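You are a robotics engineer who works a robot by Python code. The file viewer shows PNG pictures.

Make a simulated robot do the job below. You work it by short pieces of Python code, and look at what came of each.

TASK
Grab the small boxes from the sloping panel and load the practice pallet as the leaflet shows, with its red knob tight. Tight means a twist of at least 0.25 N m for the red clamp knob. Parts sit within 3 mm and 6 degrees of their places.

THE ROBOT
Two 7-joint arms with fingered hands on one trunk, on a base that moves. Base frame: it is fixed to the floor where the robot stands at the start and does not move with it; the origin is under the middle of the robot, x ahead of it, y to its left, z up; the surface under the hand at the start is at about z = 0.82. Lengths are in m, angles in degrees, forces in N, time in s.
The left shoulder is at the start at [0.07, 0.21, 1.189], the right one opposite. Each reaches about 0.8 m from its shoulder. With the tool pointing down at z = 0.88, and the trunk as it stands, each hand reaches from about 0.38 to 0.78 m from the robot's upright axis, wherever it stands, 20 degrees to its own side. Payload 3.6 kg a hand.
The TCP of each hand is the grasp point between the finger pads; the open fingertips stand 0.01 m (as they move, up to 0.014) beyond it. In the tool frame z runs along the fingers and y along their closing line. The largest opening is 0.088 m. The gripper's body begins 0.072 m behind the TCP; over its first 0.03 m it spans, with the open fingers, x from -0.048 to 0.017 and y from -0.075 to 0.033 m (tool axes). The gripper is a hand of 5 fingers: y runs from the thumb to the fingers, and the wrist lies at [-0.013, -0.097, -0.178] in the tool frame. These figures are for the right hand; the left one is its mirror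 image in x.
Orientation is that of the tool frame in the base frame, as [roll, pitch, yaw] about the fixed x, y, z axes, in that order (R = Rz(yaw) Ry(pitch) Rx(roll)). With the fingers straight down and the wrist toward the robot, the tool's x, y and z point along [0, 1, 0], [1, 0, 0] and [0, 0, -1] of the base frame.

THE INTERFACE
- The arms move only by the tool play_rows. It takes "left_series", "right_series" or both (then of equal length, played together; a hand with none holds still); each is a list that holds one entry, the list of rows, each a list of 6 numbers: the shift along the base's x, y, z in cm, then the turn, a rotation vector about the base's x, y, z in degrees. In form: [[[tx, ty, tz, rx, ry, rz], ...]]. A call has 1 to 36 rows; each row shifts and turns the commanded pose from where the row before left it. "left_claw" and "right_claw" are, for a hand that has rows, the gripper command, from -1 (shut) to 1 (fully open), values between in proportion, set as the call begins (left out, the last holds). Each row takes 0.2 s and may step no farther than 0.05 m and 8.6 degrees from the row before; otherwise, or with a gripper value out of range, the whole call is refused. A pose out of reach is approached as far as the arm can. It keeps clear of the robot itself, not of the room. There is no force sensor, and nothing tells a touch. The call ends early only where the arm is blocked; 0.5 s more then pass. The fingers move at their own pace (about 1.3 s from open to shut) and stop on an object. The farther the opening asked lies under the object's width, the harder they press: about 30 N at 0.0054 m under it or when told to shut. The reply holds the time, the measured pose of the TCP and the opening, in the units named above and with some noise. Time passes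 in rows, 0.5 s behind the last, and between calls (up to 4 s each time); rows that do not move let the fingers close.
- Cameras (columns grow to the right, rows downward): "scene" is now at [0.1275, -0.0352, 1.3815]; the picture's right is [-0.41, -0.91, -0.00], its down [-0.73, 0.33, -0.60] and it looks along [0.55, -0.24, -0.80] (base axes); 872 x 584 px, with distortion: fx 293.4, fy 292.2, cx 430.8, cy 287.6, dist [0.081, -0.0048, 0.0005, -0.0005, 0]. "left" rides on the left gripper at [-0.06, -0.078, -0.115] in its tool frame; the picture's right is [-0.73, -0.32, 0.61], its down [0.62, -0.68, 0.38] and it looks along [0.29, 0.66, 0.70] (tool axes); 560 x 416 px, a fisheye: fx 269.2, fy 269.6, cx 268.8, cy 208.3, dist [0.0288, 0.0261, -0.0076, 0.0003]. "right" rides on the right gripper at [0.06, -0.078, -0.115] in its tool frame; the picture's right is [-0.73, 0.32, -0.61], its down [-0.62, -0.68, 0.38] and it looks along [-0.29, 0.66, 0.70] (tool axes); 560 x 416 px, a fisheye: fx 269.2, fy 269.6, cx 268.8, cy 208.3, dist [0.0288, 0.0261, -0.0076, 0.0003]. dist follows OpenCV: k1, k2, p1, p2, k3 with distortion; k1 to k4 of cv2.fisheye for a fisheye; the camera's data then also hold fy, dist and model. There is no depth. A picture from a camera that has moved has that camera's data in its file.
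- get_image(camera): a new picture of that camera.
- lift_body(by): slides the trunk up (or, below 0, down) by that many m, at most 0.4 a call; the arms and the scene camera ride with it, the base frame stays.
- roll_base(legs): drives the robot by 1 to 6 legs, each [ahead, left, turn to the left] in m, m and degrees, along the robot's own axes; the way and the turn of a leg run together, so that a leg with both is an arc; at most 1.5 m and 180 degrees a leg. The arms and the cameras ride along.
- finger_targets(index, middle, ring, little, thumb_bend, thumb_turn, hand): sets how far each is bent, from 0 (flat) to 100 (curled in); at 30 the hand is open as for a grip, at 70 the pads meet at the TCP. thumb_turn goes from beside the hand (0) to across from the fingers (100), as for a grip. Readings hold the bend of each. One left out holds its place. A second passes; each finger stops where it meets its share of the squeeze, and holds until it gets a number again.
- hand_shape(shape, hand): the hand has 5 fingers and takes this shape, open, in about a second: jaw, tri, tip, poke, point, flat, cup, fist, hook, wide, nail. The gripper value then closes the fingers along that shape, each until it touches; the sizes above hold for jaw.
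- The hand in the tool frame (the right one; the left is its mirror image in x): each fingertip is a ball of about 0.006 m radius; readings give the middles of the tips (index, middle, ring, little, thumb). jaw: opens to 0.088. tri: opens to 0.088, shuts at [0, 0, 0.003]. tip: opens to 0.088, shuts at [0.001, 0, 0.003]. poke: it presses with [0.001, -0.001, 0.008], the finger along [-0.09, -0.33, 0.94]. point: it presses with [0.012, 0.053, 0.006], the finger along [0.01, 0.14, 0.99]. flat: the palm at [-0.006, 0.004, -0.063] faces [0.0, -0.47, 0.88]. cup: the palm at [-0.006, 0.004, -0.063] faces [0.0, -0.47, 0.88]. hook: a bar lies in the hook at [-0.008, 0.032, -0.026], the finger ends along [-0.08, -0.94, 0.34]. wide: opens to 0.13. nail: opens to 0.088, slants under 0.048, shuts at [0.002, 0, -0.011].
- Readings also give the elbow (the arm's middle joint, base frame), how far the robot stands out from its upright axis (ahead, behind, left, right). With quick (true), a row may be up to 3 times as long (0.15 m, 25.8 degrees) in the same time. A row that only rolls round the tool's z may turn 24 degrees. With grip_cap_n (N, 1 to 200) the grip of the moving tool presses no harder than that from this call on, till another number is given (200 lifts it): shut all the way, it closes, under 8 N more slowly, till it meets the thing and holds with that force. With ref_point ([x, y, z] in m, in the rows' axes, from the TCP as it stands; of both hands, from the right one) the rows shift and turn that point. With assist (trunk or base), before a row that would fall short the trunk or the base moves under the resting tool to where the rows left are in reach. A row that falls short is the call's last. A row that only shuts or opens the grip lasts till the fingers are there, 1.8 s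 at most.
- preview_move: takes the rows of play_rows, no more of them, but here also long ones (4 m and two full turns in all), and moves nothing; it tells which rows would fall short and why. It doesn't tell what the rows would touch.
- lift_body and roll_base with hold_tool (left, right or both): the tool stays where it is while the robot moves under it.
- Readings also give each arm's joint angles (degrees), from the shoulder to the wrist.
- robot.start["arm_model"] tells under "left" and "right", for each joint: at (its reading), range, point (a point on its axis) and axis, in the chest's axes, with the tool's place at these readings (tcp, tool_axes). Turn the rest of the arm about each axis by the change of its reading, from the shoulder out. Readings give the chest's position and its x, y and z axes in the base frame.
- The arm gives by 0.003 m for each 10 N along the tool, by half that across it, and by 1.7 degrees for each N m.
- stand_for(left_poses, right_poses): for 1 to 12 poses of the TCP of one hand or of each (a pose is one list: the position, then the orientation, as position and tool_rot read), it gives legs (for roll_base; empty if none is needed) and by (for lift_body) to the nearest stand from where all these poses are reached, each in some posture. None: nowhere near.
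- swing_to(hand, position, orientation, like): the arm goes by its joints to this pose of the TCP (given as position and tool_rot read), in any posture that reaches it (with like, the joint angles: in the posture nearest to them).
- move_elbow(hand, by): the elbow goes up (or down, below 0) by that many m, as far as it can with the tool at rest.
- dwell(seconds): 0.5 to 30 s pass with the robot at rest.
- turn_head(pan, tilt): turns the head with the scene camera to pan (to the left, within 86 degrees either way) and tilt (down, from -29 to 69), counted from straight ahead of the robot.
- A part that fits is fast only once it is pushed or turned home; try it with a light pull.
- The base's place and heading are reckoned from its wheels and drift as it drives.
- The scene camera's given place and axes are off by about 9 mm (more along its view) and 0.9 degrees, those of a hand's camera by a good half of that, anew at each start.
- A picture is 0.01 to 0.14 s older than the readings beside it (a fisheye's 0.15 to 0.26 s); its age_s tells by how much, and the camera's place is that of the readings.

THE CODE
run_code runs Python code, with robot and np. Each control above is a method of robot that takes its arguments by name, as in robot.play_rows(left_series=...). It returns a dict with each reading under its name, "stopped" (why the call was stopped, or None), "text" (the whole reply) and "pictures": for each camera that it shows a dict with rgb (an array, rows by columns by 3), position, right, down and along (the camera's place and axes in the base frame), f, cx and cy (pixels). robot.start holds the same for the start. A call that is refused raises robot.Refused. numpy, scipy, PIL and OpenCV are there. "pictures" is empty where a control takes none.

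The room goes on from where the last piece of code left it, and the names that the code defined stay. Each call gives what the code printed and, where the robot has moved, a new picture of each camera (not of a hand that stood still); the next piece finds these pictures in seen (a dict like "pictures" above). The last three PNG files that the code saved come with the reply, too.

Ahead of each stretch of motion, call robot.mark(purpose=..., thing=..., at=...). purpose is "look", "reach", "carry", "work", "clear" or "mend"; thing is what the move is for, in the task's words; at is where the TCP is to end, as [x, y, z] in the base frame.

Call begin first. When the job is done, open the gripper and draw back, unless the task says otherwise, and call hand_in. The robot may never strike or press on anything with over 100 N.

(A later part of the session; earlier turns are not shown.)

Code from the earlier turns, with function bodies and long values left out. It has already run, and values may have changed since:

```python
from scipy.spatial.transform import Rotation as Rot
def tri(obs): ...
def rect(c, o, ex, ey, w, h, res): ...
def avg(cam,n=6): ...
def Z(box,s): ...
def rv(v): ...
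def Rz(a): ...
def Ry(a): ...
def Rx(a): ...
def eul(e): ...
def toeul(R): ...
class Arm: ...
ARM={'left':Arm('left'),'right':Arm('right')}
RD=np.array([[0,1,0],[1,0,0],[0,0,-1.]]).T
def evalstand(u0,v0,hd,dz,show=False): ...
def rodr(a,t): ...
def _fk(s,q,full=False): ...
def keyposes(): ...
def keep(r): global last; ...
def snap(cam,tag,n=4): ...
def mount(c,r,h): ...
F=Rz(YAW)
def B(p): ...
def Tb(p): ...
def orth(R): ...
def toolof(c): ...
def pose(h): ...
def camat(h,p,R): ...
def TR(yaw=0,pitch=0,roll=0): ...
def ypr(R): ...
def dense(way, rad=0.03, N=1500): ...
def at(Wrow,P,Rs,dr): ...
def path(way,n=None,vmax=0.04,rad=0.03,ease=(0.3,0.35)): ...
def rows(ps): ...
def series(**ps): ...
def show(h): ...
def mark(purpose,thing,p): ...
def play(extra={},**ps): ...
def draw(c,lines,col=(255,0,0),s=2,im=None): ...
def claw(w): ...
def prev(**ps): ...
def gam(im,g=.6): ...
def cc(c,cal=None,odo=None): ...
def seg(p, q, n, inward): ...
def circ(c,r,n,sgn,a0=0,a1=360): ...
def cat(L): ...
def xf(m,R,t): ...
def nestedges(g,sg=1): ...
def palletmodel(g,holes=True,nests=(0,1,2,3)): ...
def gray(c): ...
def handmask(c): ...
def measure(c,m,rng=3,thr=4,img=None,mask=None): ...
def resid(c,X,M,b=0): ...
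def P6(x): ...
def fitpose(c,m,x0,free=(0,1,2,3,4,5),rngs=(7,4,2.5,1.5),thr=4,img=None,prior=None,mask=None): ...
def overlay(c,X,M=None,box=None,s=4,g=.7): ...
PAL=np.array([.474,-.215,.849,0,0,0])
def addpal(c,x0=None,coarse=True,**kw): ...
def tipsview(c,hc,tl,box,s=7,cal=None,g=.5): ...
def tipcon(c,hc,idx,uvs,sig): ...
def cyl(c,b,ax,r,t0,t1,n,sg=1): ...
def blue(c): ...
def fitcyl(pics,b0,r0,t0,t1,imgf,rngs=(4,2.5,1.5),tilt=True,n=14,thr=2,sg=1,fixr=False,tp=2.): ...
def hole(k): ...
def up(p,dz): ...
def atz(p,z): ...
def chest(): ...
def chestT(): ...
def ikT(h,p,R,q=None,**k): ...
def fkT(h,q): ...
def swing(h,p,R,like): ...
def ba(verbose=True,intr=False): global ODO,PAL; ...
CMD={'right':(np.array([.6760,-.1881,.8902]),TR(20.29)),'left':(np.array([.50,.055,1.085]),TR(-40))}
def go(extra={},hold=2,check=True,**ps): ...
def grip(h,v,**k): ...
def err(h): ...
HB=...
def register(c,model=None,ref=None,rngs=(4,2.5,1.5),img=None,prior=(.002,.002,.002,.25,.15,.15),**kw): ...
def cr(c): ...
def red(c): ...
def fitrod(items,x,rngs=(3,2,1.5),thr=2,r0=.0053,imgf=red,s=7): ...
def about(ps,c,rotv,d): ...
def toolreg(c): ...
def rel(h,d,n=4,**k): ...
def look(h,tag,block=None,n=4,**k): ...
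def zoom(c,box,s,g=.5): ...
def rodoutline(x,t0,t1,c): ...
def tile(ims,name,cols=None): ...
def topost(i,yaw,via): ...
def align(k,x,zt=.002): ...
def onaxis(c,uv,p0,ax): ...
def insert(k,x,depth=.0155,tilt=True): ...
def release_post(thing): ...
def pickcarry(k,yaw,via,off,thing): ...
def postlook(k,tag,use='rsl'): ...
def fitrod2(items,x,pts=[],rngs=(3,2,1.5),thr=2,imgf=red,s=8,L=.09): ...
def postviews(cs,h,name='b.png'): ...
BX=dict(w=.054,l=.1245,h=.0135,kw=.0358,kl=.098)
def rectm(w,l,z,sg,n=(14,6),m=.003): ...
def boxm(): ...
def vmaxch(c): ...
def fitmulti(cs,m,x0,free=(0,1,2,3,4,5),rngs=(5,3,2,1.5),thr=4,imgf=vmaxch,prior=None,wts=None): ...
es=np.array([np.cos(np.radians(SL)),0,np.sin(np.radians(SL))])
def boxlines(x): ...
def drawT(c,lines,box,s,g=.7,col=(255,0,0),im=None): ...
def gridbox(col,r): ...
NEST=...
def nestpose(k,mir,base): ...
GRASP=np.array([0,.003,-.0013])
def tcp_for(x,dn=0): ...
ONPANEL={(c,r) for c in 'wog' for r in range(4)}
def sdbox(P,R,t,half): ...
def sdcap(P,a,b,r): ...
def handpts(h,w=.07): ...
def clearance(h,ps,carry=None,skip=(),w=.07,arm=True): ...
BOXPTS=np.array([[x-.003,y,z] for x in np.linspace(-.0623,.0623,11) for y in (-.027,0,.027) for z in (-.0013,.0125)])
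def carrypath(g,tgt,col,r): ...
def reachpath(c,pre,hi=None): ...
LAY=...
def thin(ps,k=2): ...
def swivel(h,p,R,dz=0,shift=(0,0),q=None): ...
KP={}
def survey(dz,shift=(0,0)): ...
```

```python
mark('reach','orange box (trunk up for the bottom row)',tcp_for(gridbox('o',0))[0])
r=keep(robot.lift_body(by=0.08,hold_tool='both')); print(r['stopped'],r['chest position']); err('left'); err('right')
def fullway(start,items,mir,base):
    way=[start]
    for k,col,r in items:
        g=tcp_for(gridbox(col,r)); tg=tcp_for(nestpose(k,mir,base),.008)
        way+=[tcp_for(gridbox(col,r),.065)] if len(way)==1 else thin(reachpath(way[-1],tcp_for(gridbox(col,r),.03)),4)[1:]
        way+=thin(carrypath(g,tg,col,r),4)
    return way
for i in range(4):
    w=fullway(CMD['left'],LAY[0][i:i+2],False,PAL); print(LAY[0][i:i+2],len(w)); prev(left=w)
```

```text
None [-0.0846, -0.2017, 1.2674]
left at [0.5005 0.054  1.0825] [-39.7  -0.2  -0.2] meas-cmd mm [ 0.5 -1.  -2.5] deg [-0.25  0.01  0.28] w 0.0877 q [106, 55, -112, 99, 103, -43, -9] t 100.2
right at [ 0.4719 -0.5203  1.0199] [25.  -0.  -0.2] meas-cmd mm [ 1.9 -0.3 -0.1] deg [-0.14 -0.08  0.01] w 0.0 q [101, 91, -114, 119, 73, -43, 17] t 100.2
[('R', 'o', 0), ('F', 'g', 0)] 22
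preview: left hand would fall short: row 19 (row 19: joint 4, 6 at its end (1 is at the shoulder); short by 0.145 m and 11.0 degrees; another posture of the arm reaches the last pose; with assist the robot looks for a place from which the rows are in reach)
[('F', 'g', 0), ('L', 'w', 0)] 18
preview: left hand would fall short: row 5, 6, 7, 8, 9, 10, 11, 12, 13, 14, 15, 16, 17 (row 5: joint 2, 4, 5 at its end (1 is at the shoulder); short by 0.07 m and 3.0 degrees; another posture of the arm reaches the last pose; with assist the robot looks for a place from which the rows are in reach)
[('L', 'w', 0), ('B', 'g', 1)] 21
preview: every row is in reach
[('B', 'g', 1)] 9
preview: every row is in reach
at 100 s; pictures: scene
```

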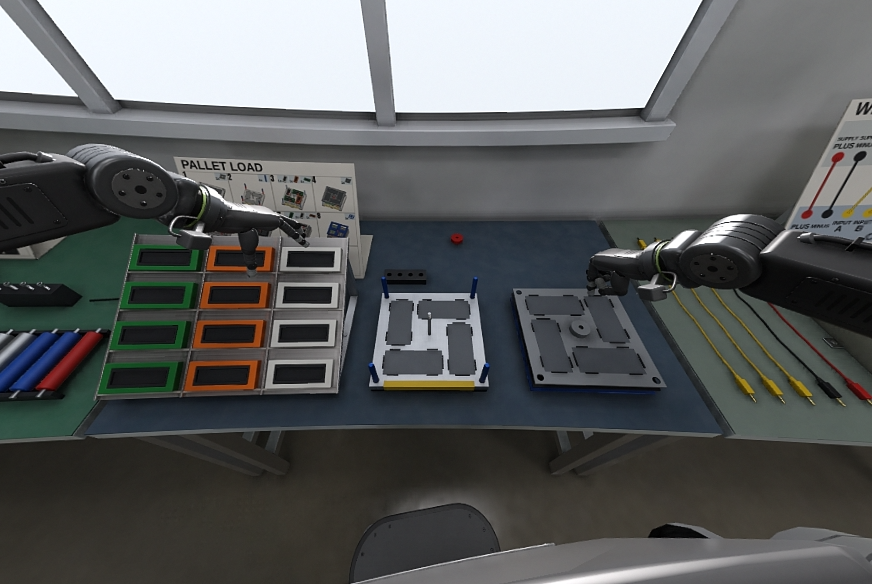

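```python
def carrypath(g,tgt,col,r,um=.45,ym=-15,**k):
    n=-g[1][:,2]; p1=g[0]+n*.028; yt=ypr(tgt[1])[0]; z=max(.985,g[0][2]+.04)
    way=[g,(p1,g[1],.015)]; um=max(um,min(p1[0]-.02,.52))
    if col!='w':
        u=.5*(p1[0]+um); way.append((np.array([u,p1[1]-(.1 if col=='g' else .05),max(.965,p1[2]+.03)]),TR(ym*.3,-16),.06))
        way.append((np.array([um,.0,z+.005]),TR(min(ym,yt*.4),-4),.08))
    else: way.append((np.array([.5*(p1[0]+um),-.01,z-.01]),TR(min(ym*.5,yt*.2),-12),.05))
    way+=[(atz(tgt[0],.975),tgt[1],.03),tgt]
    return path(way,vmax=.042,ease=(.25,.3),**k)
def reachpath(c,pre,col,um=.45,ym=-15):
    n=-pre[1][:,2]; p1=pre[0]+n*.025; z=max(.985,p1[2]+.0); y0=ypr(c[1])[0]; um=max(um,min(p1[0]-.01,.52))
    way=[c,(atz(c[0],.968),c[1],.03)]
    if col!='w': way+=[(np.array([um,0.,z+.01]),TR(min(ym,y0*.4),-4),.08),(np.array([.5*(um+p1[0]),p1[1]-.05,max(.97,p1[2]+.02)]),TR(ym*.3,-18),.06)]
    else: way+=[(np.array([.5*(um+p1[0]),-.01,z]),TR(min(ym*.5,y0*.2),-12),.05)]
    return path(way+[(p1,pre[1],.03),pre],vmax=.042,ease=(.25,.3))
def fullway(start,items,mir,base,k_=3,**kw):
    way=[start]
    for k,col,r in items:
        g=tcp_for(gridbox(col,r)); tg=tcp_for(nestpose(k,mir,base),.008)
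        way+=[tcp_for(gridbox(col,r),.065)] if len(way)==1 else thin(reachpath(way[-1],tcp_for(gridbox(col,r),.03),col,**kw),k_)[1:]
        way+=thin(carrypath(g,tg,col,r,**kw),k_)
    return way
for um,ym in ((.45,-15),(.48,-15),(.45,-35),(.48,0)):
    for i in range(2):
        w=fullway(CMD['left'],LAY[0][i:i+2],False,PAL,um=um,ym=ym); print(um,ym,LAY[0][i:i+2],len(w),end=' '); prev(left=w)
```

```text
0.45 -15 [('R', 'o', 0), ('F', 'g', 0)] 26 preview: left hand would fall short: row 20, 21, 22, 23, 24, 25 (row 20: joint 3, 5 at its end (1 is at the shoulder); short by 0.039 m and 4.0 degrees; another posture of the arm reaches the last pose; with assist the robot looks for a place from which the rows are in reach)
0.45 -15 [('F', 'g', 0), ('L', 'w', 0)] 22 preview: left hand would fall short: row 4, 5, 6, 7, 8, 9, 10, 11, 12, 16, 17, 18 (row 4: joint 5 at its end (1 is at the shoulder); short by 0.044 m and 5.0 degrees; another posture of the arm reaches the last pose; with assist the robot looks for a place from which the rows are in reach)
0.48 -15 [('R', 'o', 0), ('F', 'g', 0)] 26 preview: every row is in reach
0.48 -15 [('F', 'g', 0), ('L', 'w', 0)] 22 preview: left hand would fall short: row 4, 5, 6, 7, 8, 9, 10, 11, 12, 16, 17, 18 (row 4: joint 5 at its end (1 is at the shoulder); short by 0.048 m and 5.0 degrees; another posture of the arm reaches the last pose; with assist the robot looks for a place from which the rows are in reach)
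0.45 -35 [('R', 'o', 0), ('F', 'g', 0)] 26 preview: left hand would fall short: row 16, 17, 18, 19, 20, 21, 22, 23, 24, 25 (row 16: joint 3, 5 at its end (1 is at the shoulder); short by 0.047 m and 7.0 degrees; another posture of the arm reaches the last pose; with assist the robot looks for a place from which the rows are in reach)
0.45 -35 [('F', 'g', 0), ('L', 'w', 0)] 23 preview: left hand would fall short: row 4, 5, 6, 7, 8, 9, 10, 11, 12, 17, 18, 19 (row 4: the arm can't take that pose from this posture; short by 0.045 m and 6.0 degrees; another posture of the arm reaches the last pose; with assist the robot looks for a place from which the rows are in reach)
0.48 0 [('R', 'o', 0), ('F', 'g', 0)] 27 preview: every row is in reach
0.48 0 [('F', 'g', 0), ('L', 'w', 0)] 22 preview: left hand would fall short: row 4, 5, 6, 7, 8, 9, 10, 11, 12, 16, 17, 18 (row 4: joint 5 at its end (1 is at the shoulder); short by 0.047 m and 4.0 degrees; another posture of the arm reaches the last pose; with assist the robot looks for a place from which the rows are in reach)
at 100 s; pictures: scene
```

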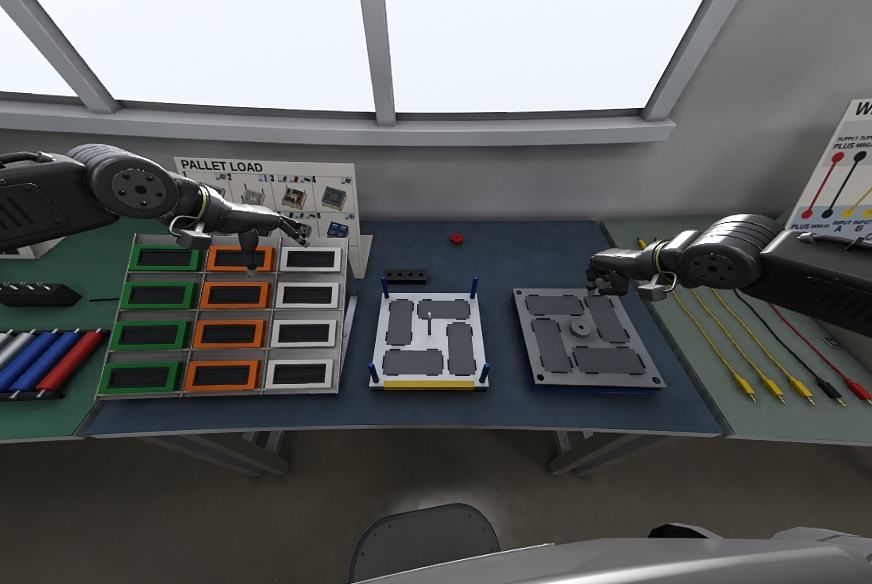

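```python
def emu(h,ps,q,dz=0,center=0,W=None,pc=None):
    pc0,Rch=chestT(); pc=(pc0 if pc is None else pc)+[0,0,dz]; A=ARM[h]; q=np.array(q,float); out=[q.copy()]; mid=A.rng.mean(1); half=(A.rng[:,1]-A.rng[:,0])/2
    Wi=np.eye(7) if W is None else np.diag(W)
    for a,b in zip(ps[:-1],ps[1:]):
        dr=Rot.from_matrix(b[1]@a[1].T).as_rotvec(); n=int(max(np.linalg.norm(b[0]-a[0])/.02,np.linalg.norm(dr)/.06))+1
        for k in range(1,n+1):
            p=Rch.T@(a[0]+(b[0]-a[0])*k/n-pc); R=Rch.T@rv(dr*k/n)@a[1]
            for it in range(2):
                pp,RR,Ps,As=A.fk(q,True); e=np.r_[p-pp,.3*Rot.from_matrix(R@RR.T).as_rotvec()]; J=np.vstack([np.cross(As,pp-Ps).T,.3*As.T])
                Jp=Wi@J.T@np.linalg.inv(J@Wi@J.T+1e-5*np.eye(6)); x=(q-mid)/half; g=-center*np.sign(x)*np.clip(np.abs(x)-.7,0,1)
                q=q+np.degrees(Jp@e+(np.eye(7)-Jp@J)@g)
        out.append(q.copy())
    return np.array(out)
pcl=chestT()[0]-[0,0,.079]
tests=[('left',[([.5039,-.1319,1.2535],TR(7.9)),([.56,.13,1.19],TR(9,-3,-1)),([.635,.275,1.10],TR(10,-8,-2))],[131.6,18.5,-101,86.1,95.1,-80.9,66.8],[107.9,43.4,-111.8,48.9,102.8,-46.7,6.8]),
('left',[([.635,.275,1.10],TR(10,-8,-2)),([.55,.15,1.12],TR(-15,-3)),([.50,.055,1.085],TR(-40))],[107.9,43.4,-111.8,48.9,102.8,-46.7,6.8],[113.8,54.8,-108.7,97.4,109,-52.5,-9.3]),
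('right',[([.676,-.188,.89],TR(20)),([.676,-.188,.955],TR(20)),([.53,-.29,.96],TR(45)),([.364,-.323,.94],TR(75))],[84,15,-104,56,68,-43,43],[92,72,-109,135,80,-40,-4]),
('right',[([.676,-.158,.89],TR(20)),([.676,-.158,.955],TR(20)),([.365,-.1,.955],TR(45)),([.365,-.1,.92],TR(45))],[83,10,-103,50,68,-44,42],[88.6,19.3,-107.5,121.8,41.1,-64.6,80.4]),
('right',[([.589,-.1,.93],TR(32)),([.589,-.1,.985],TR(32)),([.56,-.25,1.02],TR(30)),([.47,-.52,1.02],TR(25))],[89,13,-105,74,64,-47,51],[103,92,-101,120,82,-56,13])]
for h,ps,q0,q1 in tests:
    ps=[(np.array(p),R) for p,R in ps]; print(np.round(q1),emu(h,ps,q0,pc=pcl)[-1].round(),emu(h,ps,q0,pc=pcl,center=.2)[-1].round())
for um,ym in ((.45,-15),(.48,0)):
    w=fullway(CMD['left'],LAY[0][:2],False,PAL,um=um,ym=ym); Q=emu('left',w,last['left_joint angles'],center=.1)
    for i,(a,q) in enumerate(zip(w,Q)): print(i,a[0].round(2),ypr(a[1]).round(),q.round())
```

```text
[ 108.   43. -112.   49.  103.  -47.    7.] [ 103.   42. -103.   45.   98.  -49.    5.] [ 103.   42. -104.   45.   99.  -49.    5.]
[ 114.   55. -109.   97.  109.  -52.   -9.] [ 113.   54. -108.   95.  110.  -53.  -11.] [ 109.   54. -103.   95.  107.  -55.  -10.]
[  92   72 -109  135   80  -40   -4] [  93.   71. -109.  133.   83.  -40.   -5.] [  91.   71. -107.  133.   83.  -41.   -6.]
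[  89.   19. -108.  122.   41.  -65.   80.] [  89.   19. -107.  120.   43.  -64.   79.] [  91.   19. -109.  120.   43.  -63.   80.]
[ 103   92 -101  120   82  -56   13] [ 107.   91. -105.  119.   83.  -55.   13.] [ 105.   91. -103.  119.   83.  -55.   13.]
0 [0.5  0.06 1.08] [-40.   0.   0.] [ 106.   55. -112.   99.  103.  -43.   -9.]
1 [0.34 0.19 0.94] [ -0. -28.   0.] [  71.   93. -120.  123.  -48.  -31.  126.]
2 [0.37 0.19 0.89] [ -0. -28.   0.] [  65.   80. -120.  110.  -55.  -37.  136.]
3 [0.37 0.18 0.92] [ -1. -25.   0.] [  70.   85. -116.  119.  -38.  -31.  119.]
4 [0.42 0.1  0.97] [-13. -13.   1.] [  89.   75. -118.  122.   24.  -29.   65.]
5 [0.44 0.   0.99] [-35.  -5.   0.] [ 100.   55. -124.  115.   57.  -26.   36.]
6 [ 0.45 -0.12  0.98] [-58.  -2.   0.] [  99.   35. -123.  106.   84.  -22.    7.]
7 [ 0.45 -0.24  0.98] [-81.  -1.   0.] [  89.   16. -109.   90.  105.  -35.  -26.]
8 [ 0.45 -0.28  0.91] [-90.   0.   0.] [  78.    6. -106.   74.  109.  -39.  -43.]
9 [ 0.45 -0.28  0.87] [-90.   0.   0.] [  72.    4. -106.   68.  108.  -38.  -48.]
10 [ 0.45 -0.28  0.92] [-90.   0.   0.] [  78.    6. -106.   74.  108.  -40.  -42.]
11 [ 0.45 -0.22  0.97] [-79.  -1.   0.] [  88.   19. -109.   92.  102.  -34.  -23.]
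12 [ 0.45 -0.1   0.99] [-56.  -3.   0.] [  94.   40. -116.  107.   80.  -28.    9.]
13 [0.44 0.02 0.99] [-35.  -5.   0.] [  92.   60. -113.  114.   64.  -30.   24.]
14 [0.42 0.14 0.98] [-21. -11.   1.] [  87.   78. -112.  114.   60.  -22.   24.]
15 [0.4  0.26 0.97] [ -8. -17.   0.] [  83.   89. -112.  105.   69.   -9.   14.]
16 [0.35 0.33 0.94] [ -1. -26.   0.] [  90.   94. -132.   96.   69.   15.   13.]
17 [0.36 0.34 0.91] [ -0. -28.  -0.] [  86.   88. -135.   90.   77.   25.    9.]
18 [0.37 0.34 0.89] [ -0. -28.   0.] [  79.   81. -134.   84.   83.   31.    8.]
19 [0.36 0.32 0.92] [ -1. -26.   0.] [  84.   89. -129.   95.   82.   18.    3.]
20 [0.4  0.22 0.96] [ -5. -16.   0.] [  97.   86. -128.  111.  207.   15. -120.]
21 [0.43 0.11 0.98] [-10.  -9.   0.] [  98.   71. -125.  119.  211.   32. -115.]
22 [ 0.44 -0.01  0.99] [-12.  -4.   0.] [  96.   51. -120.  122.  216.   48. -104.]
23 [ 0.42 -0.13  0.98] [-4. -1. -0.] [  88.   30. -111.  121.  217.   71.  -85.]
24 [ 0.41 -0.17  0.91] [-0.  0. -0.] [  77.   19. -111.  113.  210.   76.  -78.]
25 [ 0.41 -0.17  0.87] [-0.  0. -0.] [  71.   19. -112.  107.  204.   74.  -78.]
0 [0.5  0.06 1.08] [-40.   0.   0.] [ 106.   55. -112.   99.  103.  -43.   -9.]
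1 [0.34 0.19 0.94] [ -0. -28.   0.] [  71.   93. -120.  123.  -48.  -31.  126.]
2 [0.37 0.19 0.89] [ -0. -28.   0.] [  65.   80. -120.  110.  -55.  -37.  136.]
3 [0.37 0.18 0.92] [ -0. -25.  -0.] [  70.   85. -117.  118.  -39.  -32.  120.]
4 [0.43 0.12 0.97] [ -7. -14.   1.] [  87.   74. -117.  120.   17.  -33.   75.]
5 [0.47 0.03 0.98] [-29.  -7.   1.] [ 100.   56. -125.  111.   53.  -25.   43.]
6 [ 0.47 -0.08  0.99] [-52.  -3.   0.] [ 102.   37. -127.  104.   86.  -20.    9.]
7 [ 0.46 -0.2   0.98] [-75.  -1.   0.] [  92.   22. -113.   93.  103.  -31.  -20.]
8 [ 0.45 -0.28  0.94] [-90.   0.   0.] [  82.    7. -106.   77.  110.  -40.  -40.]
9 [ 0.45 -0.28  0.88] [-90.   0.   0.] [  73.    4. -107.   68.  109.  -38.  -48.]
10 [ 0.45 -0.28  0.87] [-90.   0.   0.] [  72.    4. -107.   68.  109.  -38.  -48.]
11 [ 0.45 -0.28  0.92] [-90.   0.   0.] [  78.    6. -106.   74.  108.  -39.  -42.]
12 [ 0.45 -0.22  0.97] [-78.  -1.   0.] [  88.   19. -109.   90.  103.  -34.  -24.]
13 [ 0.47 -0.1   0.99] [-55.  -3.   0.] [  94.   38. -116.  103.   85.  -27.    4.]
14 [0.47 0.02 0.99] [-34.  -5.   1.] [  93.   57. -114.  108.   68.  -28.   22.]
15 [0.45 0.15 0.98] [-18. -11.   1.] [  87.   75. -111.  110.   57.  -23.   29.]
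16 [0.41 0.27 0.97] [ -3. -17.   0.] [  79.   87. -108.  104.   43.  -10.   42.]
17 [0.36 0.33 0.94] [ -0. -26.  -0.] [  83.   93. -125.   96. -106.  -15.  189.]
18 [0.36 0.34 0.91] [ -0. -28.  -0.] [  78.   88. -127.   90. -103.  -24.  189.]
19 [0.37 0.34 0.89] [ -0. -28.   0.] [  73.   82. -127.   84.  -98.  -29.  188.]
20 [0.37 0.32 0.92] [ -0. -26.  -0.] [  77.   89. -122.   95.  -94.  -17.  179.]
21 [0.42 0.23 0.96] [ -0. -16.  -0.] [  92.   83. -123.  110.   19.  -20.   72.]
22 [0.45 0.11 0.98] [-0. -9.  0.] [  91.   67. -116.  117.   29.  -42.   75.]
23 [ 0.47 -0.01  0.99] [-0. -4.  0.] [  89.   47. -110.  117.   36.  -59.   83.]
24 [ 0.43 -0.13  0.98] [-0. -1.  0.] [  86.   29. -108.  120.   37.  -75.   96.]
25 [ 0.41 -0.17  0.92] [-0.  0. -0.] [  79.   19. -113.  113.   31.  -76.  103.]
26 [ 0.41 -0.17  0.87] [-0.  0. -0.] [  74.   17. -116.  107.   26.  -72.  105.]
at 100 s; pictures: none, as the robot has not moved
```

```python
o=swivel('left',*CMD['left'],q=None)
def emu2(h,ps,q):
    pc,Rch=chestT(); A=ARM[h]; q=np.array(q,float); out=[q.copy()]; E=[]
    for a,b in zip(ps[:-1],ps[1:]):
        dr=Rot.from_matrix(b[1]@a[1].T).as_rotvec(); n=int(max(np.linalg.norm(b[0]-a[0])/.025,np.linalg.norm(dr)/.08))+1
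        for k in range(1,n+1):
            p=Rch.T@(a[0]+(b[0]-a[0])*k/n-pc); R=Rch.T@rv(dr*k/n)@a[1]
            for it in range(3):
                pp,RR,Ps,As=A.fk(q,True); e=np.r_[p-pp,.3*Rot.from_matrix(R@RR.T).as_rotvec()]; J=np.vstack([np.cross(As,pp-Ps).T,.3*As.T])
                Jp=J.T@np.linalg.inv(J@J.T+1e-5*np.eye(6)); g=np.radians(np.clip(A.rng[:,0]+5-q,0,20)-np.clip(q-A.rng[:,1]+5,0,20))*3
                q=q+np.degrees(Jp@e+(np.eye(7)-Jp@J)@g)
            out.append(q.copy())
    return np.array(out)
def simall(q,um=.46,ym=-10,layers=(0,1,2),show=True):
    cur=CMD['left']; first=True
    for li in layers:
        base=PAL+np.array([0,0,.017*li,0,0,0])
        for k,col,r in LAY[li]:
            pre=tcp_for(gridbox(col,r),.03); g=tcp_for(gridbox(col,r)); tg=tcp_for(nestpose(k,li==1,base))
            w=([cur,tcp_for(gridbox(col,r),.07)] if first else thin(reachpath(cur,pre,col,um,ym),2))+[g]; first=False
            Q1=emu2('left',w,q); Q2=emu2('left',thin(carrypath(g,tg,col,r,um,ym),2),Q1[-1]); q=Q2[-1]; cur=tg; Q=np.vstack([Q1,Q2])
            m=np.minimum(Q-ARM['left'].rng[:,0],ARM['left'].rng[:,1]-Q).min(0)
            print(k,col,r,'grasp',Q1[-1].round(),'place',q.round(),'q6max',Q[:,5].max().round(),'q2max',Q[:,1].max().round(),'margin',m.min().round(),m.argmin()+1)
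q0=np.array(last['left_joint angles'])
for sd in ([70,55,-70,99,85,-65,5],):
    q,e,m=ikT('left',*CMD['left'],sd,center=0); print(q.round(),e,fkT('left',q)[2][3],fkT('left',q0)[2][3]); simall(q)
```

```text
[ 73.  54. -67.  97.  86. -63.  -9.] 5.2435072503992975e-17 [0.1751 0.2563 1.2184] [0.1724 0.2589 1.3116]
R o 0 grasp [ 31.  81. -82. 110. -53. -32. 130.] place [ 63.   5. -93.  66.  94. -46. -47.] q6max -21.0 q2max 94.0 margin 18.0 6
F g 0 grasp [  84.   80. -141.   84.   85.   32.    7.] place [  99.   -6. -147.  106.  214.   54.  -40.] q6max 54.0 q2max 97.0 margin -50.0 5
L w 0 grasp [ -14.   49.  -29.  124.  154.   39. -112.] place [  80.    9. -124.   50.  153.  -45.  -89.] q6max 98.0 q2max 67.0 margin -50.0 5
B g 1 grasp [  7.  71. -29.  80. 150.  -8. -80.] place [  88.  -16. -142.   61.   64.  -38.  100.] q6max 29.0 q2max 86.0 margin -32.0 3
B o 1 grasp [  85.   73. -131.  106.  -41.  -32.  132.] place [  89.    1. -132.   74.   51.  -42.   98.] q6max -29.0 q2max 82.0 margin 5.0 3
L o 2 grasp [  85.   67. -121.   99.  -24.  -25.  119.] place [  78.   24. -112.   80.  121.  -37.  -64.] q6max -11.0 q2max 73.0 margin 3.0 3
F w 1 grasp [  89.   51. -140.  119.  157.   62.  -54.] place [   8.   -9.  -44.  100.  158.   82. -146.] q6max 91.0 q2max 57.0 margin -72.0 5
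R g 2 grasp [  31.   15.   43.   71.  223.   66. -240.] place [  50.  -36.   31.   35.  171.   80. -271.] q6max 97.0 q2max 64.0 margin -99.0 7
R w 2 grasp [  29.   50.  -52.  111.  179.   46. -116.] place [  90.   -3. -131.   72.  150.  -25.  -66.] q6max 97.0 q2max 58.0 margin -99.0 7
F o 3 grasp [ 101.   52. -139.   86.  157.   21.  -45.] place [ 123.  -54. -176.  111.  188.   27.   40.] q6max 27.0 q2max 55.0 margin -34.0 2
L g 3 grasp [ 69.  59. -88.  56. 150. -12. -64.] place [  77.   15. -107.   57.  130.  -50.  -76.] q6max 27.0 q2max 67.0 margin -31.0 2
B w 3 grasp [ 106.   33. -146.   99.  175.   43.  -46.] place [  93.  -14. -139.   66.   65.  -40.  100.] q6max 44.0 q2max 35.0 margin -33.0 3
at 100 s; pictures: none, as the robot has not moved
```

```python
def stat(Q):
    m=np.minimum(Q-ARM['left'].rng[:,0],ARM['left'].rng[:,1]-Q).min(0); return f"q6max {Q[:,5].max():.0f} q2max {Q[:,1].max():.0f} margin {m.min():.0f}(j{m.argmin()+1}) travel {np.abs(np.diff(Q,axis=0)).sum():.0f}"
for sd in ([50,50,-40,97,75,-75,-9],[30,45,-20,97,65,-80,-9]):
    q,e,m=ikT('left',*CMD['left'],sd,center=0); print('start',q.round(),round(e,4),fkT('left',q)[2][3].round(3)); simall(q,layers=(0,))
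for col,r in (('o',0),('g',0),('g',1),('w',0),('w',1),('o',1),('o',2),('g',2)):
    o=swivel('left',*tcp_for(gridbox(col,r),.02)); o=o[np.argsort(o[:,0])]; o=o[(o[:,0]>-50)&(o[:,0]<120)]
    print(col,r,[tuple(int(v) for v in a[[0,1,2,4,5]]) for a in o[::6]])
```

```text
start [ 55.  46. -41.  97.  75. -77. -11.] 0.0 [0.182 0.231 1.156]
R o 0 grasp [-11.  75. -33. 110. -48. -24. 116.] place [ 53.   4. -76.  66.  79. -56. -48.] q6max -21.0 q2max 98.0 margin 4.0 6
F g 0 grasp [  85.   80. -142.   84.   85.   32.    7.] place [  99.   -6. -147.  106.  214.   54.  -40.] q6max 54.0 q2max 94.0 margin -50.0 5
L w 0 grasp [ -14.   49.  -29.  124.  154.   39. -112.] place [  80.    9. -124.   50.  153.  -45.  -89.] q6max 98.0 q2max 67.0 margin -50.0 5
B g 1 grasp [  7.  71. -29.  80. 150.  -8. -80.] place [  88.  -16. -142.   61.   64.  -38.  100.] q6max 29.0 q2max 86.0 margin -32.0 3
start [ 52.  43. -35.  97.  72. -81. -12.] 0.0 [0.185 0.222 1.142]
R o 0 grasp [-26.  57.  -5. 110.  -7. -14.  60.] place [ 50.   3. -70.  66.  74. -60. -49.] q6max -14.0 q2max 84.0 margin 0.0 6
F g 0 grasp [  85.   80. -142.   84.   85.   32.    7.] place [  99.   -6. -147.  106.  214.   54.  -40.] q6max 54.0 q2max 93.0 margin -50.0 5
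L w 0 grasp [ -14.   49.  -29.  124.  154.   39. -112.] place [  80.    9. -124.   50.  153.  -45.  -89.] q6max 98.0 q2max 67.0 margin -50.0 5
B g 1 grasp [  7.  71. -29.  80. 150.  -8. -80.] place [  88.  -16. -142.   61.   64.  -38.  100.] q6max 29.0 q2max 86.0 margin -32.0 3
o 0 [(-31, 59, 0, -6, -15), (-31, 54, 3, 8, -15), (-30, 67, -6, -29, -17), (-28, 71, -11, -37, -20), (-23, 76, -19, -44, -23), (-15, 79, -29, -47, -26), (-6, -5, 41, 50, -63), (7, -17, 56, 43, -77), (20, 84, -70, -51, -31), (53, 84, -105, -52, -34), (85, 81, -140, -53, -38)]
g 0 [(-29, 71, 0, 10, 10), (-29, 68, 2, -7, 9), (-28, 65, 5, -31, 11), (-26, 59, 10, -55, 15), (-22, 49, 18, -78, 25), (-13, 34, 29, -96, 42), (-2, 20, 43, -110, 59), (8, 86, -55, 71, 21), (21, 4, 69, -135, 85), (52, 86, -101, 76, 24), (84, 85, -136, 79, 27)]
g 1 [(-6, 61, -1, -80, 18), (-4, 68, -11, -64, 11), (0, 73, -20, -41, 7), (3, 75, -27, -17, 6), (8, 77, -34, 4, 5), (19, 79, -49, 37, 7), (38, 81, -72, 57, 9), (67, 81, -106, 71, 14), (96, 78, -141, 82, 20), (107, 73, -159, 90, 26), (112, 52, -188, 109, 48)]
w 0 [(-26, 13, 0, 12, -35), (-25, 2, 6, 22, -39), (-23, -9, 13, 29, -44), (-19, -21, 21, 33, -52), (-14, 52, -29, -25, -41), (-4, 60, -43, -30, -46), (8, 65, -59, -32, -50), (28, 68, -81, -34, -55), (58, 66, -116, -35, -62), (85, 54, -148, -33, -72), (97, 28, -172, -25, -86)]
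w 1 [(-10, 10, 0, 12, -47), (-9, 22, -7, 7, -45), (-6, 34, -16, 0, -44), (-1, 44, -26, -5, -45), (7, -40, 39, 21, -66), (18, -48, 53, 19, -70), (32, -52, 69, 18, -73), (47, 64, -87, -18, -53), (76, 60, -121, -21, -57), (99, 45, -152, -21, -65), (108, 18, -174, -16, -75)]
o 1 [(-11, 46, 1, 34, -28), (-10, 57, -8, 20, -23), (-7, 64, -15, 8, -21), (-4, 14, 22, 44, -52), (2, 73, -32, -10, -21), (14, 76, -47, -18, -22), (25, -20, 60, 28, -81), (38, 79, -74, -27, -25), (58, 79, -97, -31, -27), (88, 76, -132, -37, -31), (111, 64, -164, -43, -41)]
o 2 [(6, 36, 0, 38, -41), (8, 48, -11, 35, -34), (12, 57, -22, 29, -28), (17, -1, 31, 31, -66), (26, 67, -45, 15, -24), (37, 70, -59, 7, -23), (50, 71, -74, 0, -22), (63, 72, -90, -6, -23), (80, 71, -111, -14, -24), (103, 64, -142, -27, -28), (116, 47, -169, -37, -38)]
g 2 [(15, 48, 0, 76, -35), (17, 58, -14, 87, -25), (23, 23, 31, 52, -60), (31, 14, 44, 41, -69), (38, 71, -55, 120, -9), (46, 72, -66, 136, -7), (54, 73, -77, 158, -5), (61, 73, -86, 180, -5), (68, 73, -95, 202, -5), (79, 73, -110, 229, -7), (97, 68, -138, 256, -14)]
at 100 s; pictures: none, as the robot has not moved
```

```python
def corridor(g,tgt,col,um=.46,ym=-12):
    n=-g[1][:,2]; p1=g[0]+n*.03; yt=ypr(tgt[1])[0]; z=max(.985,g[0][2]+.04)
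    way=[(p1,g[1],.015)]; um=max(um,min(p1[0]-.015,.53))
    if col!='w':
        u=.5*(p1[0]+um); way.append((np.array([u,p1[1]-(.1 if col=='g' else .05),max(.965,p1[2]+.03)]),TR(ym*.2,-16),.06))
        way.append((np.array([um,.03,z+.008]),TR(ym,-5),.06))
    else: way.append((np.array([.5*(p1[0]+um),-.01,z-.005]),TR(min(ym*.5,yt*.2),-12),.05))
    return way+[(atz(tgt[0],.975),tgt[1],.03)]
def carrypath(g,tgt,col,r,um=.46,ym=-12): return path([g]+corridor(g,tgt,col,um,ym)+[tgt],vmax=.042,ease=(.25,.3))
def reachpath(c,pre,col,um=.46,ym=-12):
    g=(pre[0]+pre[1][:,2]*.03,pre[1]); w=corridor(g,c,col,um,ym)[::-1]
    return path([c]+w[:-1]+[pre],vmax=.042,ease=(.25,.35))
for um,ym in ((.46,-12),(.48,0)):
    print(um,ym); simall(q0,um,ym)
```

```text
0.46 -12
R o 0 grasp [  77.   78. -134.  110.  -55.  -40.  139.] place [  90.   -9. -142.   66.   -2.   23.   93.] q6max 24.0 q2max 95.0 margin -1.0 3
F g 0 grasp [  86.   80. -143.   84.  -94.  -32.  187.] place [  82.   12. -126.  106.   28.  -67.  114.] q6max 23.0 q2max 90.0 margin -16.0 7
L w 0 grasp [  76.   57. -138.  124.  -35.  -68.  125.] place [  84.    5. -139.   50.   -7.   43.   82.] q6max 43.0 q2max 61.0 margin -1.0 3
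B g 1 grasp [  1.  66. -17.  80. -60.  12. 124.] place [  80.   -9. -125.   61.   52.  -47.   92.] q6max 43.0 q2max 84.0 margin -9.0 3
B o 1 grasp [  77.   75. -121.  106.  -39.  -31.  127.] place [  85.    4. -125.   74.   48.  -47.   93.] q6max -29.0 q2max 80.0 margin 11.0 3
L o 2 grasp [  78.   68. -111.   99.  -20.  -24.  112.] place [  79.   24. -113.   80.  122.  -37.  -64.] q6max -7.0 q2max 73.0 margin 0.0 3
F w 1 grasp [  89.   51. -141.  119.  157.   62.  -54.] place [  12.   -6.  -48.  100.  161.   84. -141.] q6max 90.0 q2max 54.0 margin -72.0 5
R g 2 grasp [  27.   20.   35.   71.  230.   61. -235.] place [  50.  -36.   31.   35.  171.   80. -271.] q6max 95.0 q2max 71.0 margin -99.0 5
R w 2 grasp [  34.   52.  -57.  111.  178.   46. -111.] place [  90.   -3. -131.   72.  150.  -25.  -66.] q6max 98.0 q2max 59.0 margin -99.0 7
F o 3 grasp [ 101.   52. -139.   86.  157.   21.  -45.] place [ 123.  -54. -176.  111.  188.   27.   40.] q6max 27.0 q2max 54.0 margin -34.0 2
L g 3 grasp [ 71.  59. -92.  56. 156. -12. -68.] place [  80.   14. -114.   57.  138.  -47.  -79.] q6max 27.0 q2max 64.0 margin -31.0 2
B w 3 grasp [ 106.   33. -146.   99.  175.   43.  -46.] place [  92.  -12. -136.   66.   63.  -42.   98.] q6max 44.0 q2max 35.0 margin -33.0 3
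0.48 0
R o 0 grasp [  77.   78. -134.  110.  -55.  -40.  139.] place [  90.   -9. -142.   66.   -2.   23.   93.] q6max 23.0 q2max 95.0 margin -2.0 3
F g 0 grasp [  82.   80. -139.   84.  -96.  -31.  187.] place [  83.   11. -128.  106.   29.  -66.  117.] q6max 23.0 q2max 89.0 margin -17.0 7
L w 0 grasp [  77.   56. -140.  124.  -35.  -69.  126.] place [  84.    5. -139.   50.   -7.   43.   82.] q6max 43.0 q2max 60.0 margin -1.0 3
B g 1 grasp [ -1.  61.  -9.  80. -73.  17. 132.] place [  42.   -8.  -57.   61. -177.   66.  230.] q6max 90.0 q2max 84.0 margin -58.0 7
B o 1 grasp [  -3.   12.   22.  106. -136.   50.  147.] place [  24.  -21.  -14.   74. -200.   67.  192.] q6max 90.0 q2max 13.0 margin -58.0 7
L o 2 grasp [  12.   13.   18.   99. -143.   54.  151.] place [  44.   22.  -58.   80. -103.   70.  123.] q6max 93.0 q2max 31.0 margin -36.0 5
F w 1 grasp [  -8.   -8.   11.  119. -160.   50.  152.] place [  -5.  -26.  -30.  100. -215.   71.  194.] q6max 87.0 q2max 39.0 margin -53.0 5
R g 2 grasp [  22.   28.   24.   71. -122.   54.  131.] place [  55.  -12.  -52.   35. -110.   67.  112.] q6max 95.0 q2max 29.0 margin -53.0 5
R w 2 grasp [   6.   -4.    7.  111. -167.   54.  162.] place [  46.    1.  -59.   72. -115.   70.  133.] q6max 81.0 q2max 21.0 margin -4.0 5
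F o 3 grasp [  26.   13.   13.   86. -148.   55.  154.] place [  -6.  -24.  -21.  111. -208.   75.  182.] q6max 97.0 q2max 18.0 margin -45.0 5
L g 3 grasp [  39.   28.   17.   56. -126.   51.  131.] place [ 55.  12. -59.  57. -96.  72. 112.] q6max 97.0 q2max 29.0 margin -46.0 5
B w 3 grasp [  21.   -1.    3.   99. -170.   56.  168.] place [  42.   -8.  -53.   66. -177.   72.  226.] q6max 83.0 q2max 33.0 margin -54.0 7
at 100 s; pictures: none, as the robot has not moved
```

```python
for sd in ([85,55,-85,99,92,-56,-9],[73,54,-67,97,86,-63,-9],[62,50,-50,97,78,-72,-9]):
    q,e,m=ikT('left',*CMD['left'],sd,center=0); print('start',q.round(),round(e,4),fkT('left',q)[2][3].round(3)); simall(q,.48,-5,layers=(0,1))
```

```text
start [ 85.  56. -84.  97.  93. -55.  -8.] 0.0 [0.174 0.261 1.254]
R o 0 grasp [  49.   81. -102.  110.  -54.  -35.  134.] place [  69.    4. -102.   66.  104.  -40.  -48.] q6max -21.0 q2max 94.0 margin 19.0 4
F g 0 grasp [  57.   83. -108.   84. -102.  -27.  189.] place [  74.   16. -117.  106.   25.  -71.  106.] q6max -8.0 q2max 89.0 margin -17.0 7
L w 0 grasp [  70.   60. -131.  124.  -36.  -66.  121.] place [  84.    5. -139.   50.   -7.   43.   82.] q6max 43.0 q2max 64.0 margin -1.0 3
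B g 1 grasp [  1.  66. -17.  80. -60.  12. 124.] place [  81.   -9. -127.   61.   53.  -46.   93.] q6max 43.0 q2max 83.0 margin -9.0 3
B o 1 grasp [  79.   74. -124.  106.  -40.  -31.  129.] place [  86.    3. -127.   74.   49.  -45.   94.] q6max -29.0 q2max 80.0 margin 10.0 3
L o 2 grasp [  81.   68. -116.   99.  -22.  -24.  115.] place [  93.   14. -139.   80.  -14.   26.   88.] q6max 27.0 q2max 72.0 margin -9.0 3
F w 1 grasp [  82.   55. -130.  119.  -23.  -59.  119.] place [  81.    1. -122.  100.   35.  -71.  114.] q6max 28.0 q2max 59.0 margin -2.0 3
R g 2 grasp [ 64.  71. -93.  71.  27.   7.  61.] place [  82.  -16. -142.   35.   -4.   44.   94.] q6max 44.0 q2max 76.0 margin -6.0 3
start [ 73.  54. -67.  97.  86. -63.  -9.] 0.0 [0.175 0.256 1.218]
R o 0 grasp [ 30.  81. -81. 110. -53. -32. 130.] place [ 62.   5. -91.  66.  92. -47. -47.] q6max -21.0 q2max 94.0 margin 18.0 6
F g 0 grasp [  38.   83.  -87.   84. -106.  -24.  190.] place [  74.   16. -117.  106.   25.  -71.  106.] q6max -8.0 q2max 89.0 margin -18.0 7
L w 0 grasp [  70.   60. -130.  124.  -36.  -66.  121.] place [  84.    5. -139.   50.   -7.   43.   82.] q6max 43.0 q2max 64.0 margin -1.0 3
B g 1 grasp [  1.  66. -17.  80. -60.  12. 124.] place [  81.   -9. -127.   61.   53.  -46.   93.] q6max 43.0 q2max 83.0 margin -9.0 3
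B o 1 grasp [  79.   74. -124.  106.  -40.  -31.  129.] place [  86.    3. -127.   74.   49.  -45.   94.] q6max -29.0 q2max 80.0 margin 10.0 3
L o 2 grasp [  81.   68. -116.   99.  -22.  -24.  115.] place [  93.   14. -139.   80.  -14.   26.   88.] q6max 27.0 q2max 72.0 margin -9.0 3
F w 1 grasp [  82.   55. -130.  119.  -23.  -59.  119.] place [  81.    1. -122.  100.   35.  -71.  114.] q6max 28.0 q2max 59.0 margin -2.0 3
R g 2 grasp [ 64.  71. -93.  71.  27.   7.  61.] place [  82.  -16. -142.   35.   -4.   44.   94.] q6max 44.0 q2max 76.0 margin -6.0 3
start [ 61.  50. -50.  97.  79. -72. -10.] 0.0 [0.179 0.243 1.179]
R o 0 grasp [  6.  79. -54. 110. -52. -29. 125.] place [ 55.   4. -80.  66.  82. -54. -47.] q6max -21.0 q2max 94.0 margin 9.0 6
F g 0 grasp [  19.   83.  -66.   84. -110.  -22.  192.] place [  74.   16. -117.  106.   25.  -71.  106.] q6max -7.0 q2max 89.0 margin -20.0 7
L w 0 grasp [  70.   60. -130.  124.  -36.  -66.  121.] place [  84.    5. -139.   50.   -7.   43.   82.] q6max 43.0 q2max 64.0 margin -1.0 3
B g 1 grasp [  1.  66. -17.  80. -60.  12. 124.] place [  81.   -9. -127.   61.   53.  -46.   93.] q6max 43.0 q2max 83.0 margin -9.0 3
B o 1 grasp [  79.   74. -124.  106.  -40.  -31.  129.] place [  86.    3. -127.   74.   49.  -45.   94.] q6max -29.0 q2max 80.0 margin 10.0 3
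L o 2 grasp [  81.   68. -116.   99.  -22.  -24.  115.] place [  93.   14. -139.   80.  -14.   26.   88.] q6max 27.0 q2max 72.0 margin -9.0 3
F w 1 grasp [  82.   55. -130.  119.  -23.  -59.  119.] place [  81.    1. -122.  100.   35.  -71.  114.] q6max 28.0 q2max 59.0 margin -2.0 3
R g 2 grasp [ 64.  71. -93.  71.  27.   7.  61.] place [  82.  -16. -142.   35.   -4.   44.   94.] q6max 44.0 q2max 76.0 margin -6.0 3
at 100 s; pictures: none, as the robot has not moved
```

```python
mark('reach','orange box',tcp_for(gridbox('o',0))[0])
r=keep(robot.move_elbow(hand='left',by=-0.09)); print(r['stopped']); err('left')
def pvok(h,way):
    if len(way)>37: way=[way[i] for i in np.unique(np.round(np.linspace(0,len(way)-1,37)).astype(int))]
    r=robot.preview_move(**series(**{h:way})); return 'fall short' not in r['text'],r['text'].split('\n')[0][:160]
pre=tcp_for(gridbox('o',0),.03)
p1=path([CMD['left'],(np.array([.40,.16,1.0]),TR(-12,-18),.08),(tcp_for(gridbox('o',0),.06)+(.03,)),pre],vmax=.04,ease=(.25,.35))
clearance('left',p1)
for um,ym in ((.46,-12),(.48,-5),(.48,0),(.5,-5)):
    g=tcp_for(gridbox('o',0)); tg=tcp_for(nestpose('R',False,PAL),.008); g2=tcp_for(gridbox('g',0)); tg2=tcp_for(nestpose('F',False,PAL),.008)
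    w=thin(p1,3)+thin(carrypath(g,tg,'o',0,um,ym),3)+thin(reachpath(tg,tcp_for(gridbox('g',0),.03),'g',um,ym),3)[1:]+thin(carrypath(g2,tg2,'g',0,um,ym),3)
    print(um,ym,len(w),pvok('left',w))
go(dict(left_claw=claw(.068)),left=p1); err('left')
```

```text
None
left at [0.5005 0.0542 1.0828] [-39.7  -0.2  -0.2] meas-cmd mm [ 0.5 -0.8 -2.2] deg [-0.27 -0.01  0.31] w 0.0877 q [74, 55, -69, 99, 86, -62, -7] t 101.6
  clear mm: hand-boxes 23@10, hand-panel 30@10 n 10
0.46 -12 31 (False, 'left hand would fall short: row 22, 23, 24 (row 22: joint 7 at its end (1 is at the shoulder); short by 0.032 m and 3.0 degrees; another posture of the arm reac')
0.48 -5 33 (True, 'every row is in reach')
0.48 0 33 (False, 'left hand would fall short: row 23, 24, 25 (row 23: joint 7 at its end (1 is at the shoulder); short by 0.017 m and 2.0 degrees; another posture of the arm reac')
0.5 -5 34 (True, 'every row is in reach')
left at [0.355  0.1935 0.9084] [  0.1 -28.4  -0.1] meas-cmd mm [ 0.3 -0.3 -3.6] deg [-0.06 -0.34  0.23] w 0.067 q [30, 86, -81, 117, -52, -34, 130] t 104.7
at 105 s; pictures: scene, left
```

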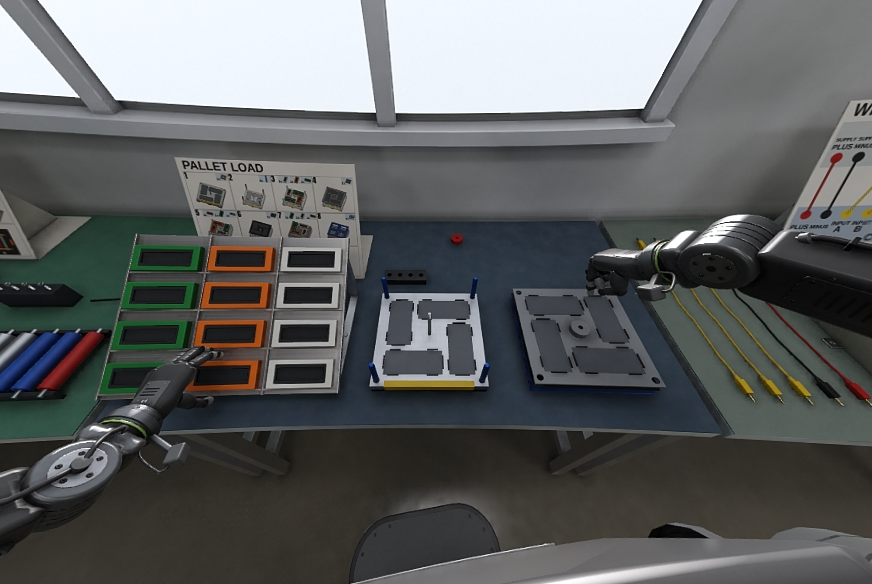

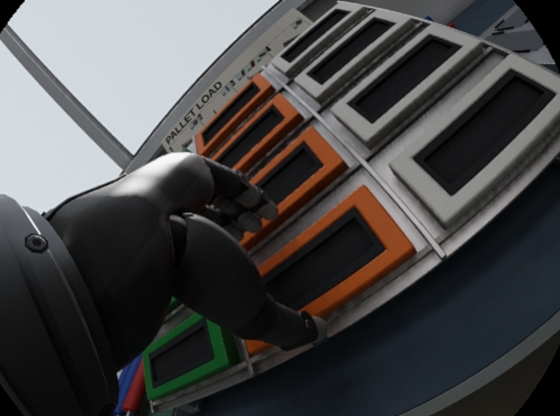

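```python
def gridmodel(keys):
    R0_,t0=P6(gridbox('o',0)); L=[]
    for k in keys:
        R,t=P6(gridbox(*k)); L.append(xf(boxm(),R0_.T@R,R0_.T@(t-t0)))
    return cat(L)
def m2x(R,t): return np.r_[t,Rot.from_matrix(R).as_euler('ZYX',degrees=True)]
def lookbox(col,r,n=4,name='a.png'):
    c=snap('left',f'box {col}{r}',n); c['block']=HB['left']; c['cmd']=CMD['left']; c['tips']=last['left_fingertips']
    keys=[k for k in ONPANEL if abs(k[1]-r)<=2]; m=gridmodel(keys); x0=gridbox('o',0)
    x,Ms,mad,sd=fitmulti([c],m,x0,rngs=(7,5,3,2,1.5),prior=[.003,.003,.003,.3,.3,.3])
    R1_,t1=P6(x); R0_,t0=P6(x0); Q=R1_@R0_.T; Rb,tb=P6(gridbox(col,r)); xb=m2x(Q@Rb,Q@(tb-t0)+t1)
    y,M2,mad2,sd2=fitmulti([c],boxm(),xb,rngs=(3,2,1.5),prior=[.0005,.002,.0005,.3,.15,.15])
    p,R=toolof(c); p=Tb(p); R=F.T@R; g=tcp_for(y)
    print('grid',((x-x0)*[1e3,1e3,1e3,1,1,1]).round(1),int(Ms[0]['ok'].sum()),round(mad,2),'box-grid',((y-xb)*[1e3,1e3,1e3,1,1,1]).round(1),int(M2[0]['ok'].sum()),round(mad2,2))
    d=g[0]-p; dR=g[1]@R.T; print('to go (tool axes) mm',(R.T@d*1e3).round(1),'deg',np.degrees(R.T@Rot.from_matrix(dR).as_rotvec()).round(2))
    tile([drawT(c,boxlines(y)[:1]+boxlines(m2x(Q@P6(gridbox(col,min(r+1,3)))[0],Q@(P6(gridbox(col,min(r+1,3)))[1]-t0)+t1))[:1],(180,110,460,380),4)],name)
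    return c,y,(CMD['left'][0]+d,dR@CMD['left'][1])
c,y,gc=lookbox('o',0); print(last['left_fingertips'],gc[0],ypr(gc[1]))
```

```text
grid [-0.3  3.  -1.9 -0.1  0.1 -0.1] 229 0.22 box-grid [-0.  -0.3  0.1  0.1 -0.   0. ] 24 0.12
to go (tool axes) mm [ 2.9  0.1 28.2] deg [ 0.45 -0.21  0.27]
[[-0.0047, 0.0398, 0.0029], [0.0091, 0.0399, 0.0026], [0.0236, 0.0411, -0.0001], [0.0362, 0.0409, -0.0135], [0.0004, -0.0397, 0.002]] [0.3682 0.1967 0.8872] [ -0.5097 -27.653   -0.0702]
at 105 s; pictures: a.png
```

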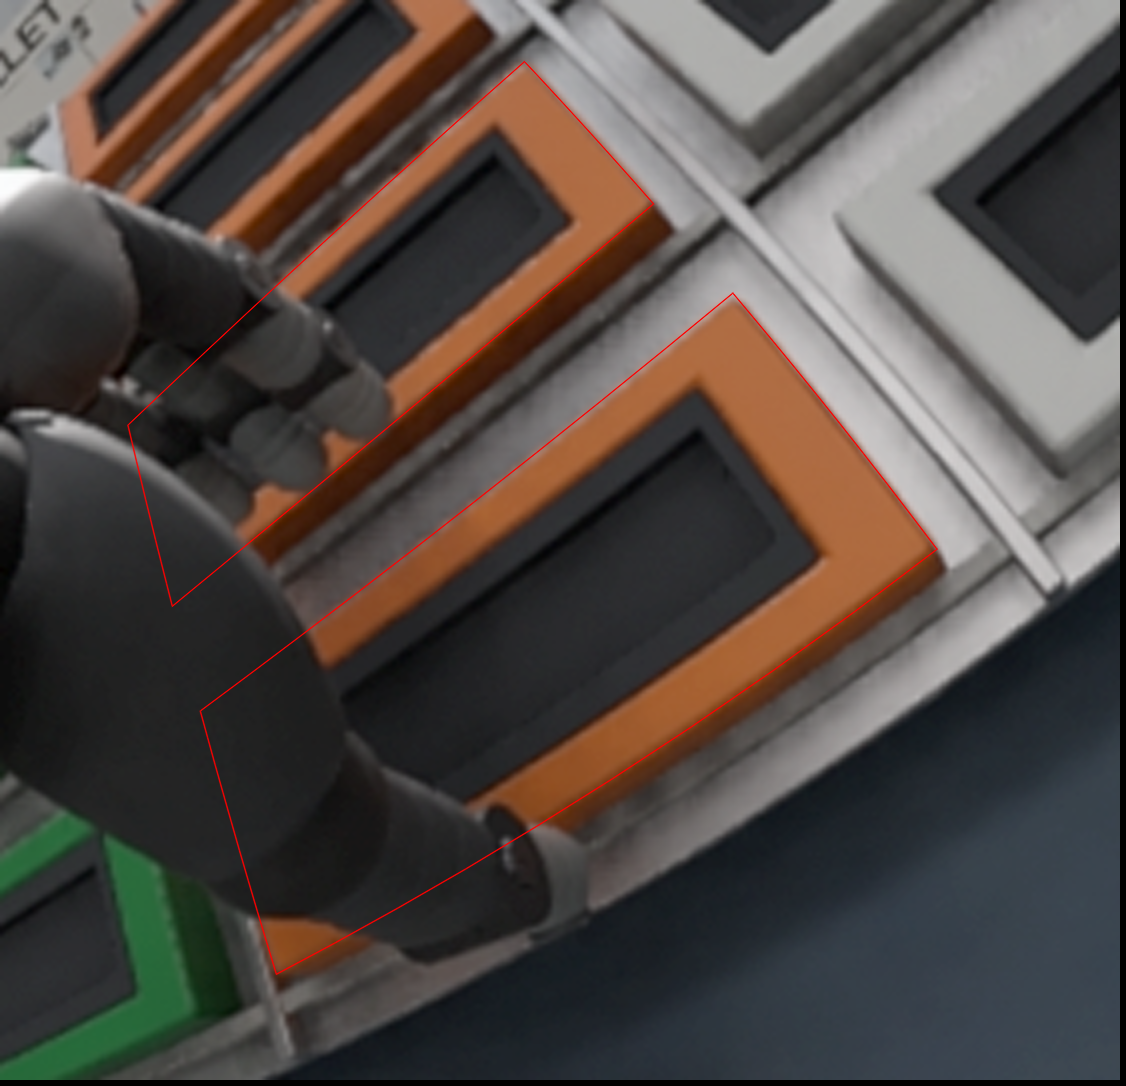

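```python
mark('reach','orange box',gc[0])
go(dict(left_claw=claw(.064)),left=path([CMD['left'],gc],n=4),hold=1)
c1,y1,gc1=lookbox('o',0,name='b.png')
```

```text
grid [-0.7  2.5 -1.5 -0.1  0.1  0. ] 202 0.2 box-grid [-0.1 -0.4  0.1  0.1 -0.  -0.1] 23 0.1
to go (tool axes) mm [-1.6 -0.7  0.6] deg [-0.19  0.11 -0.21]
at 106 s; pictures: scene, left, b.png
```

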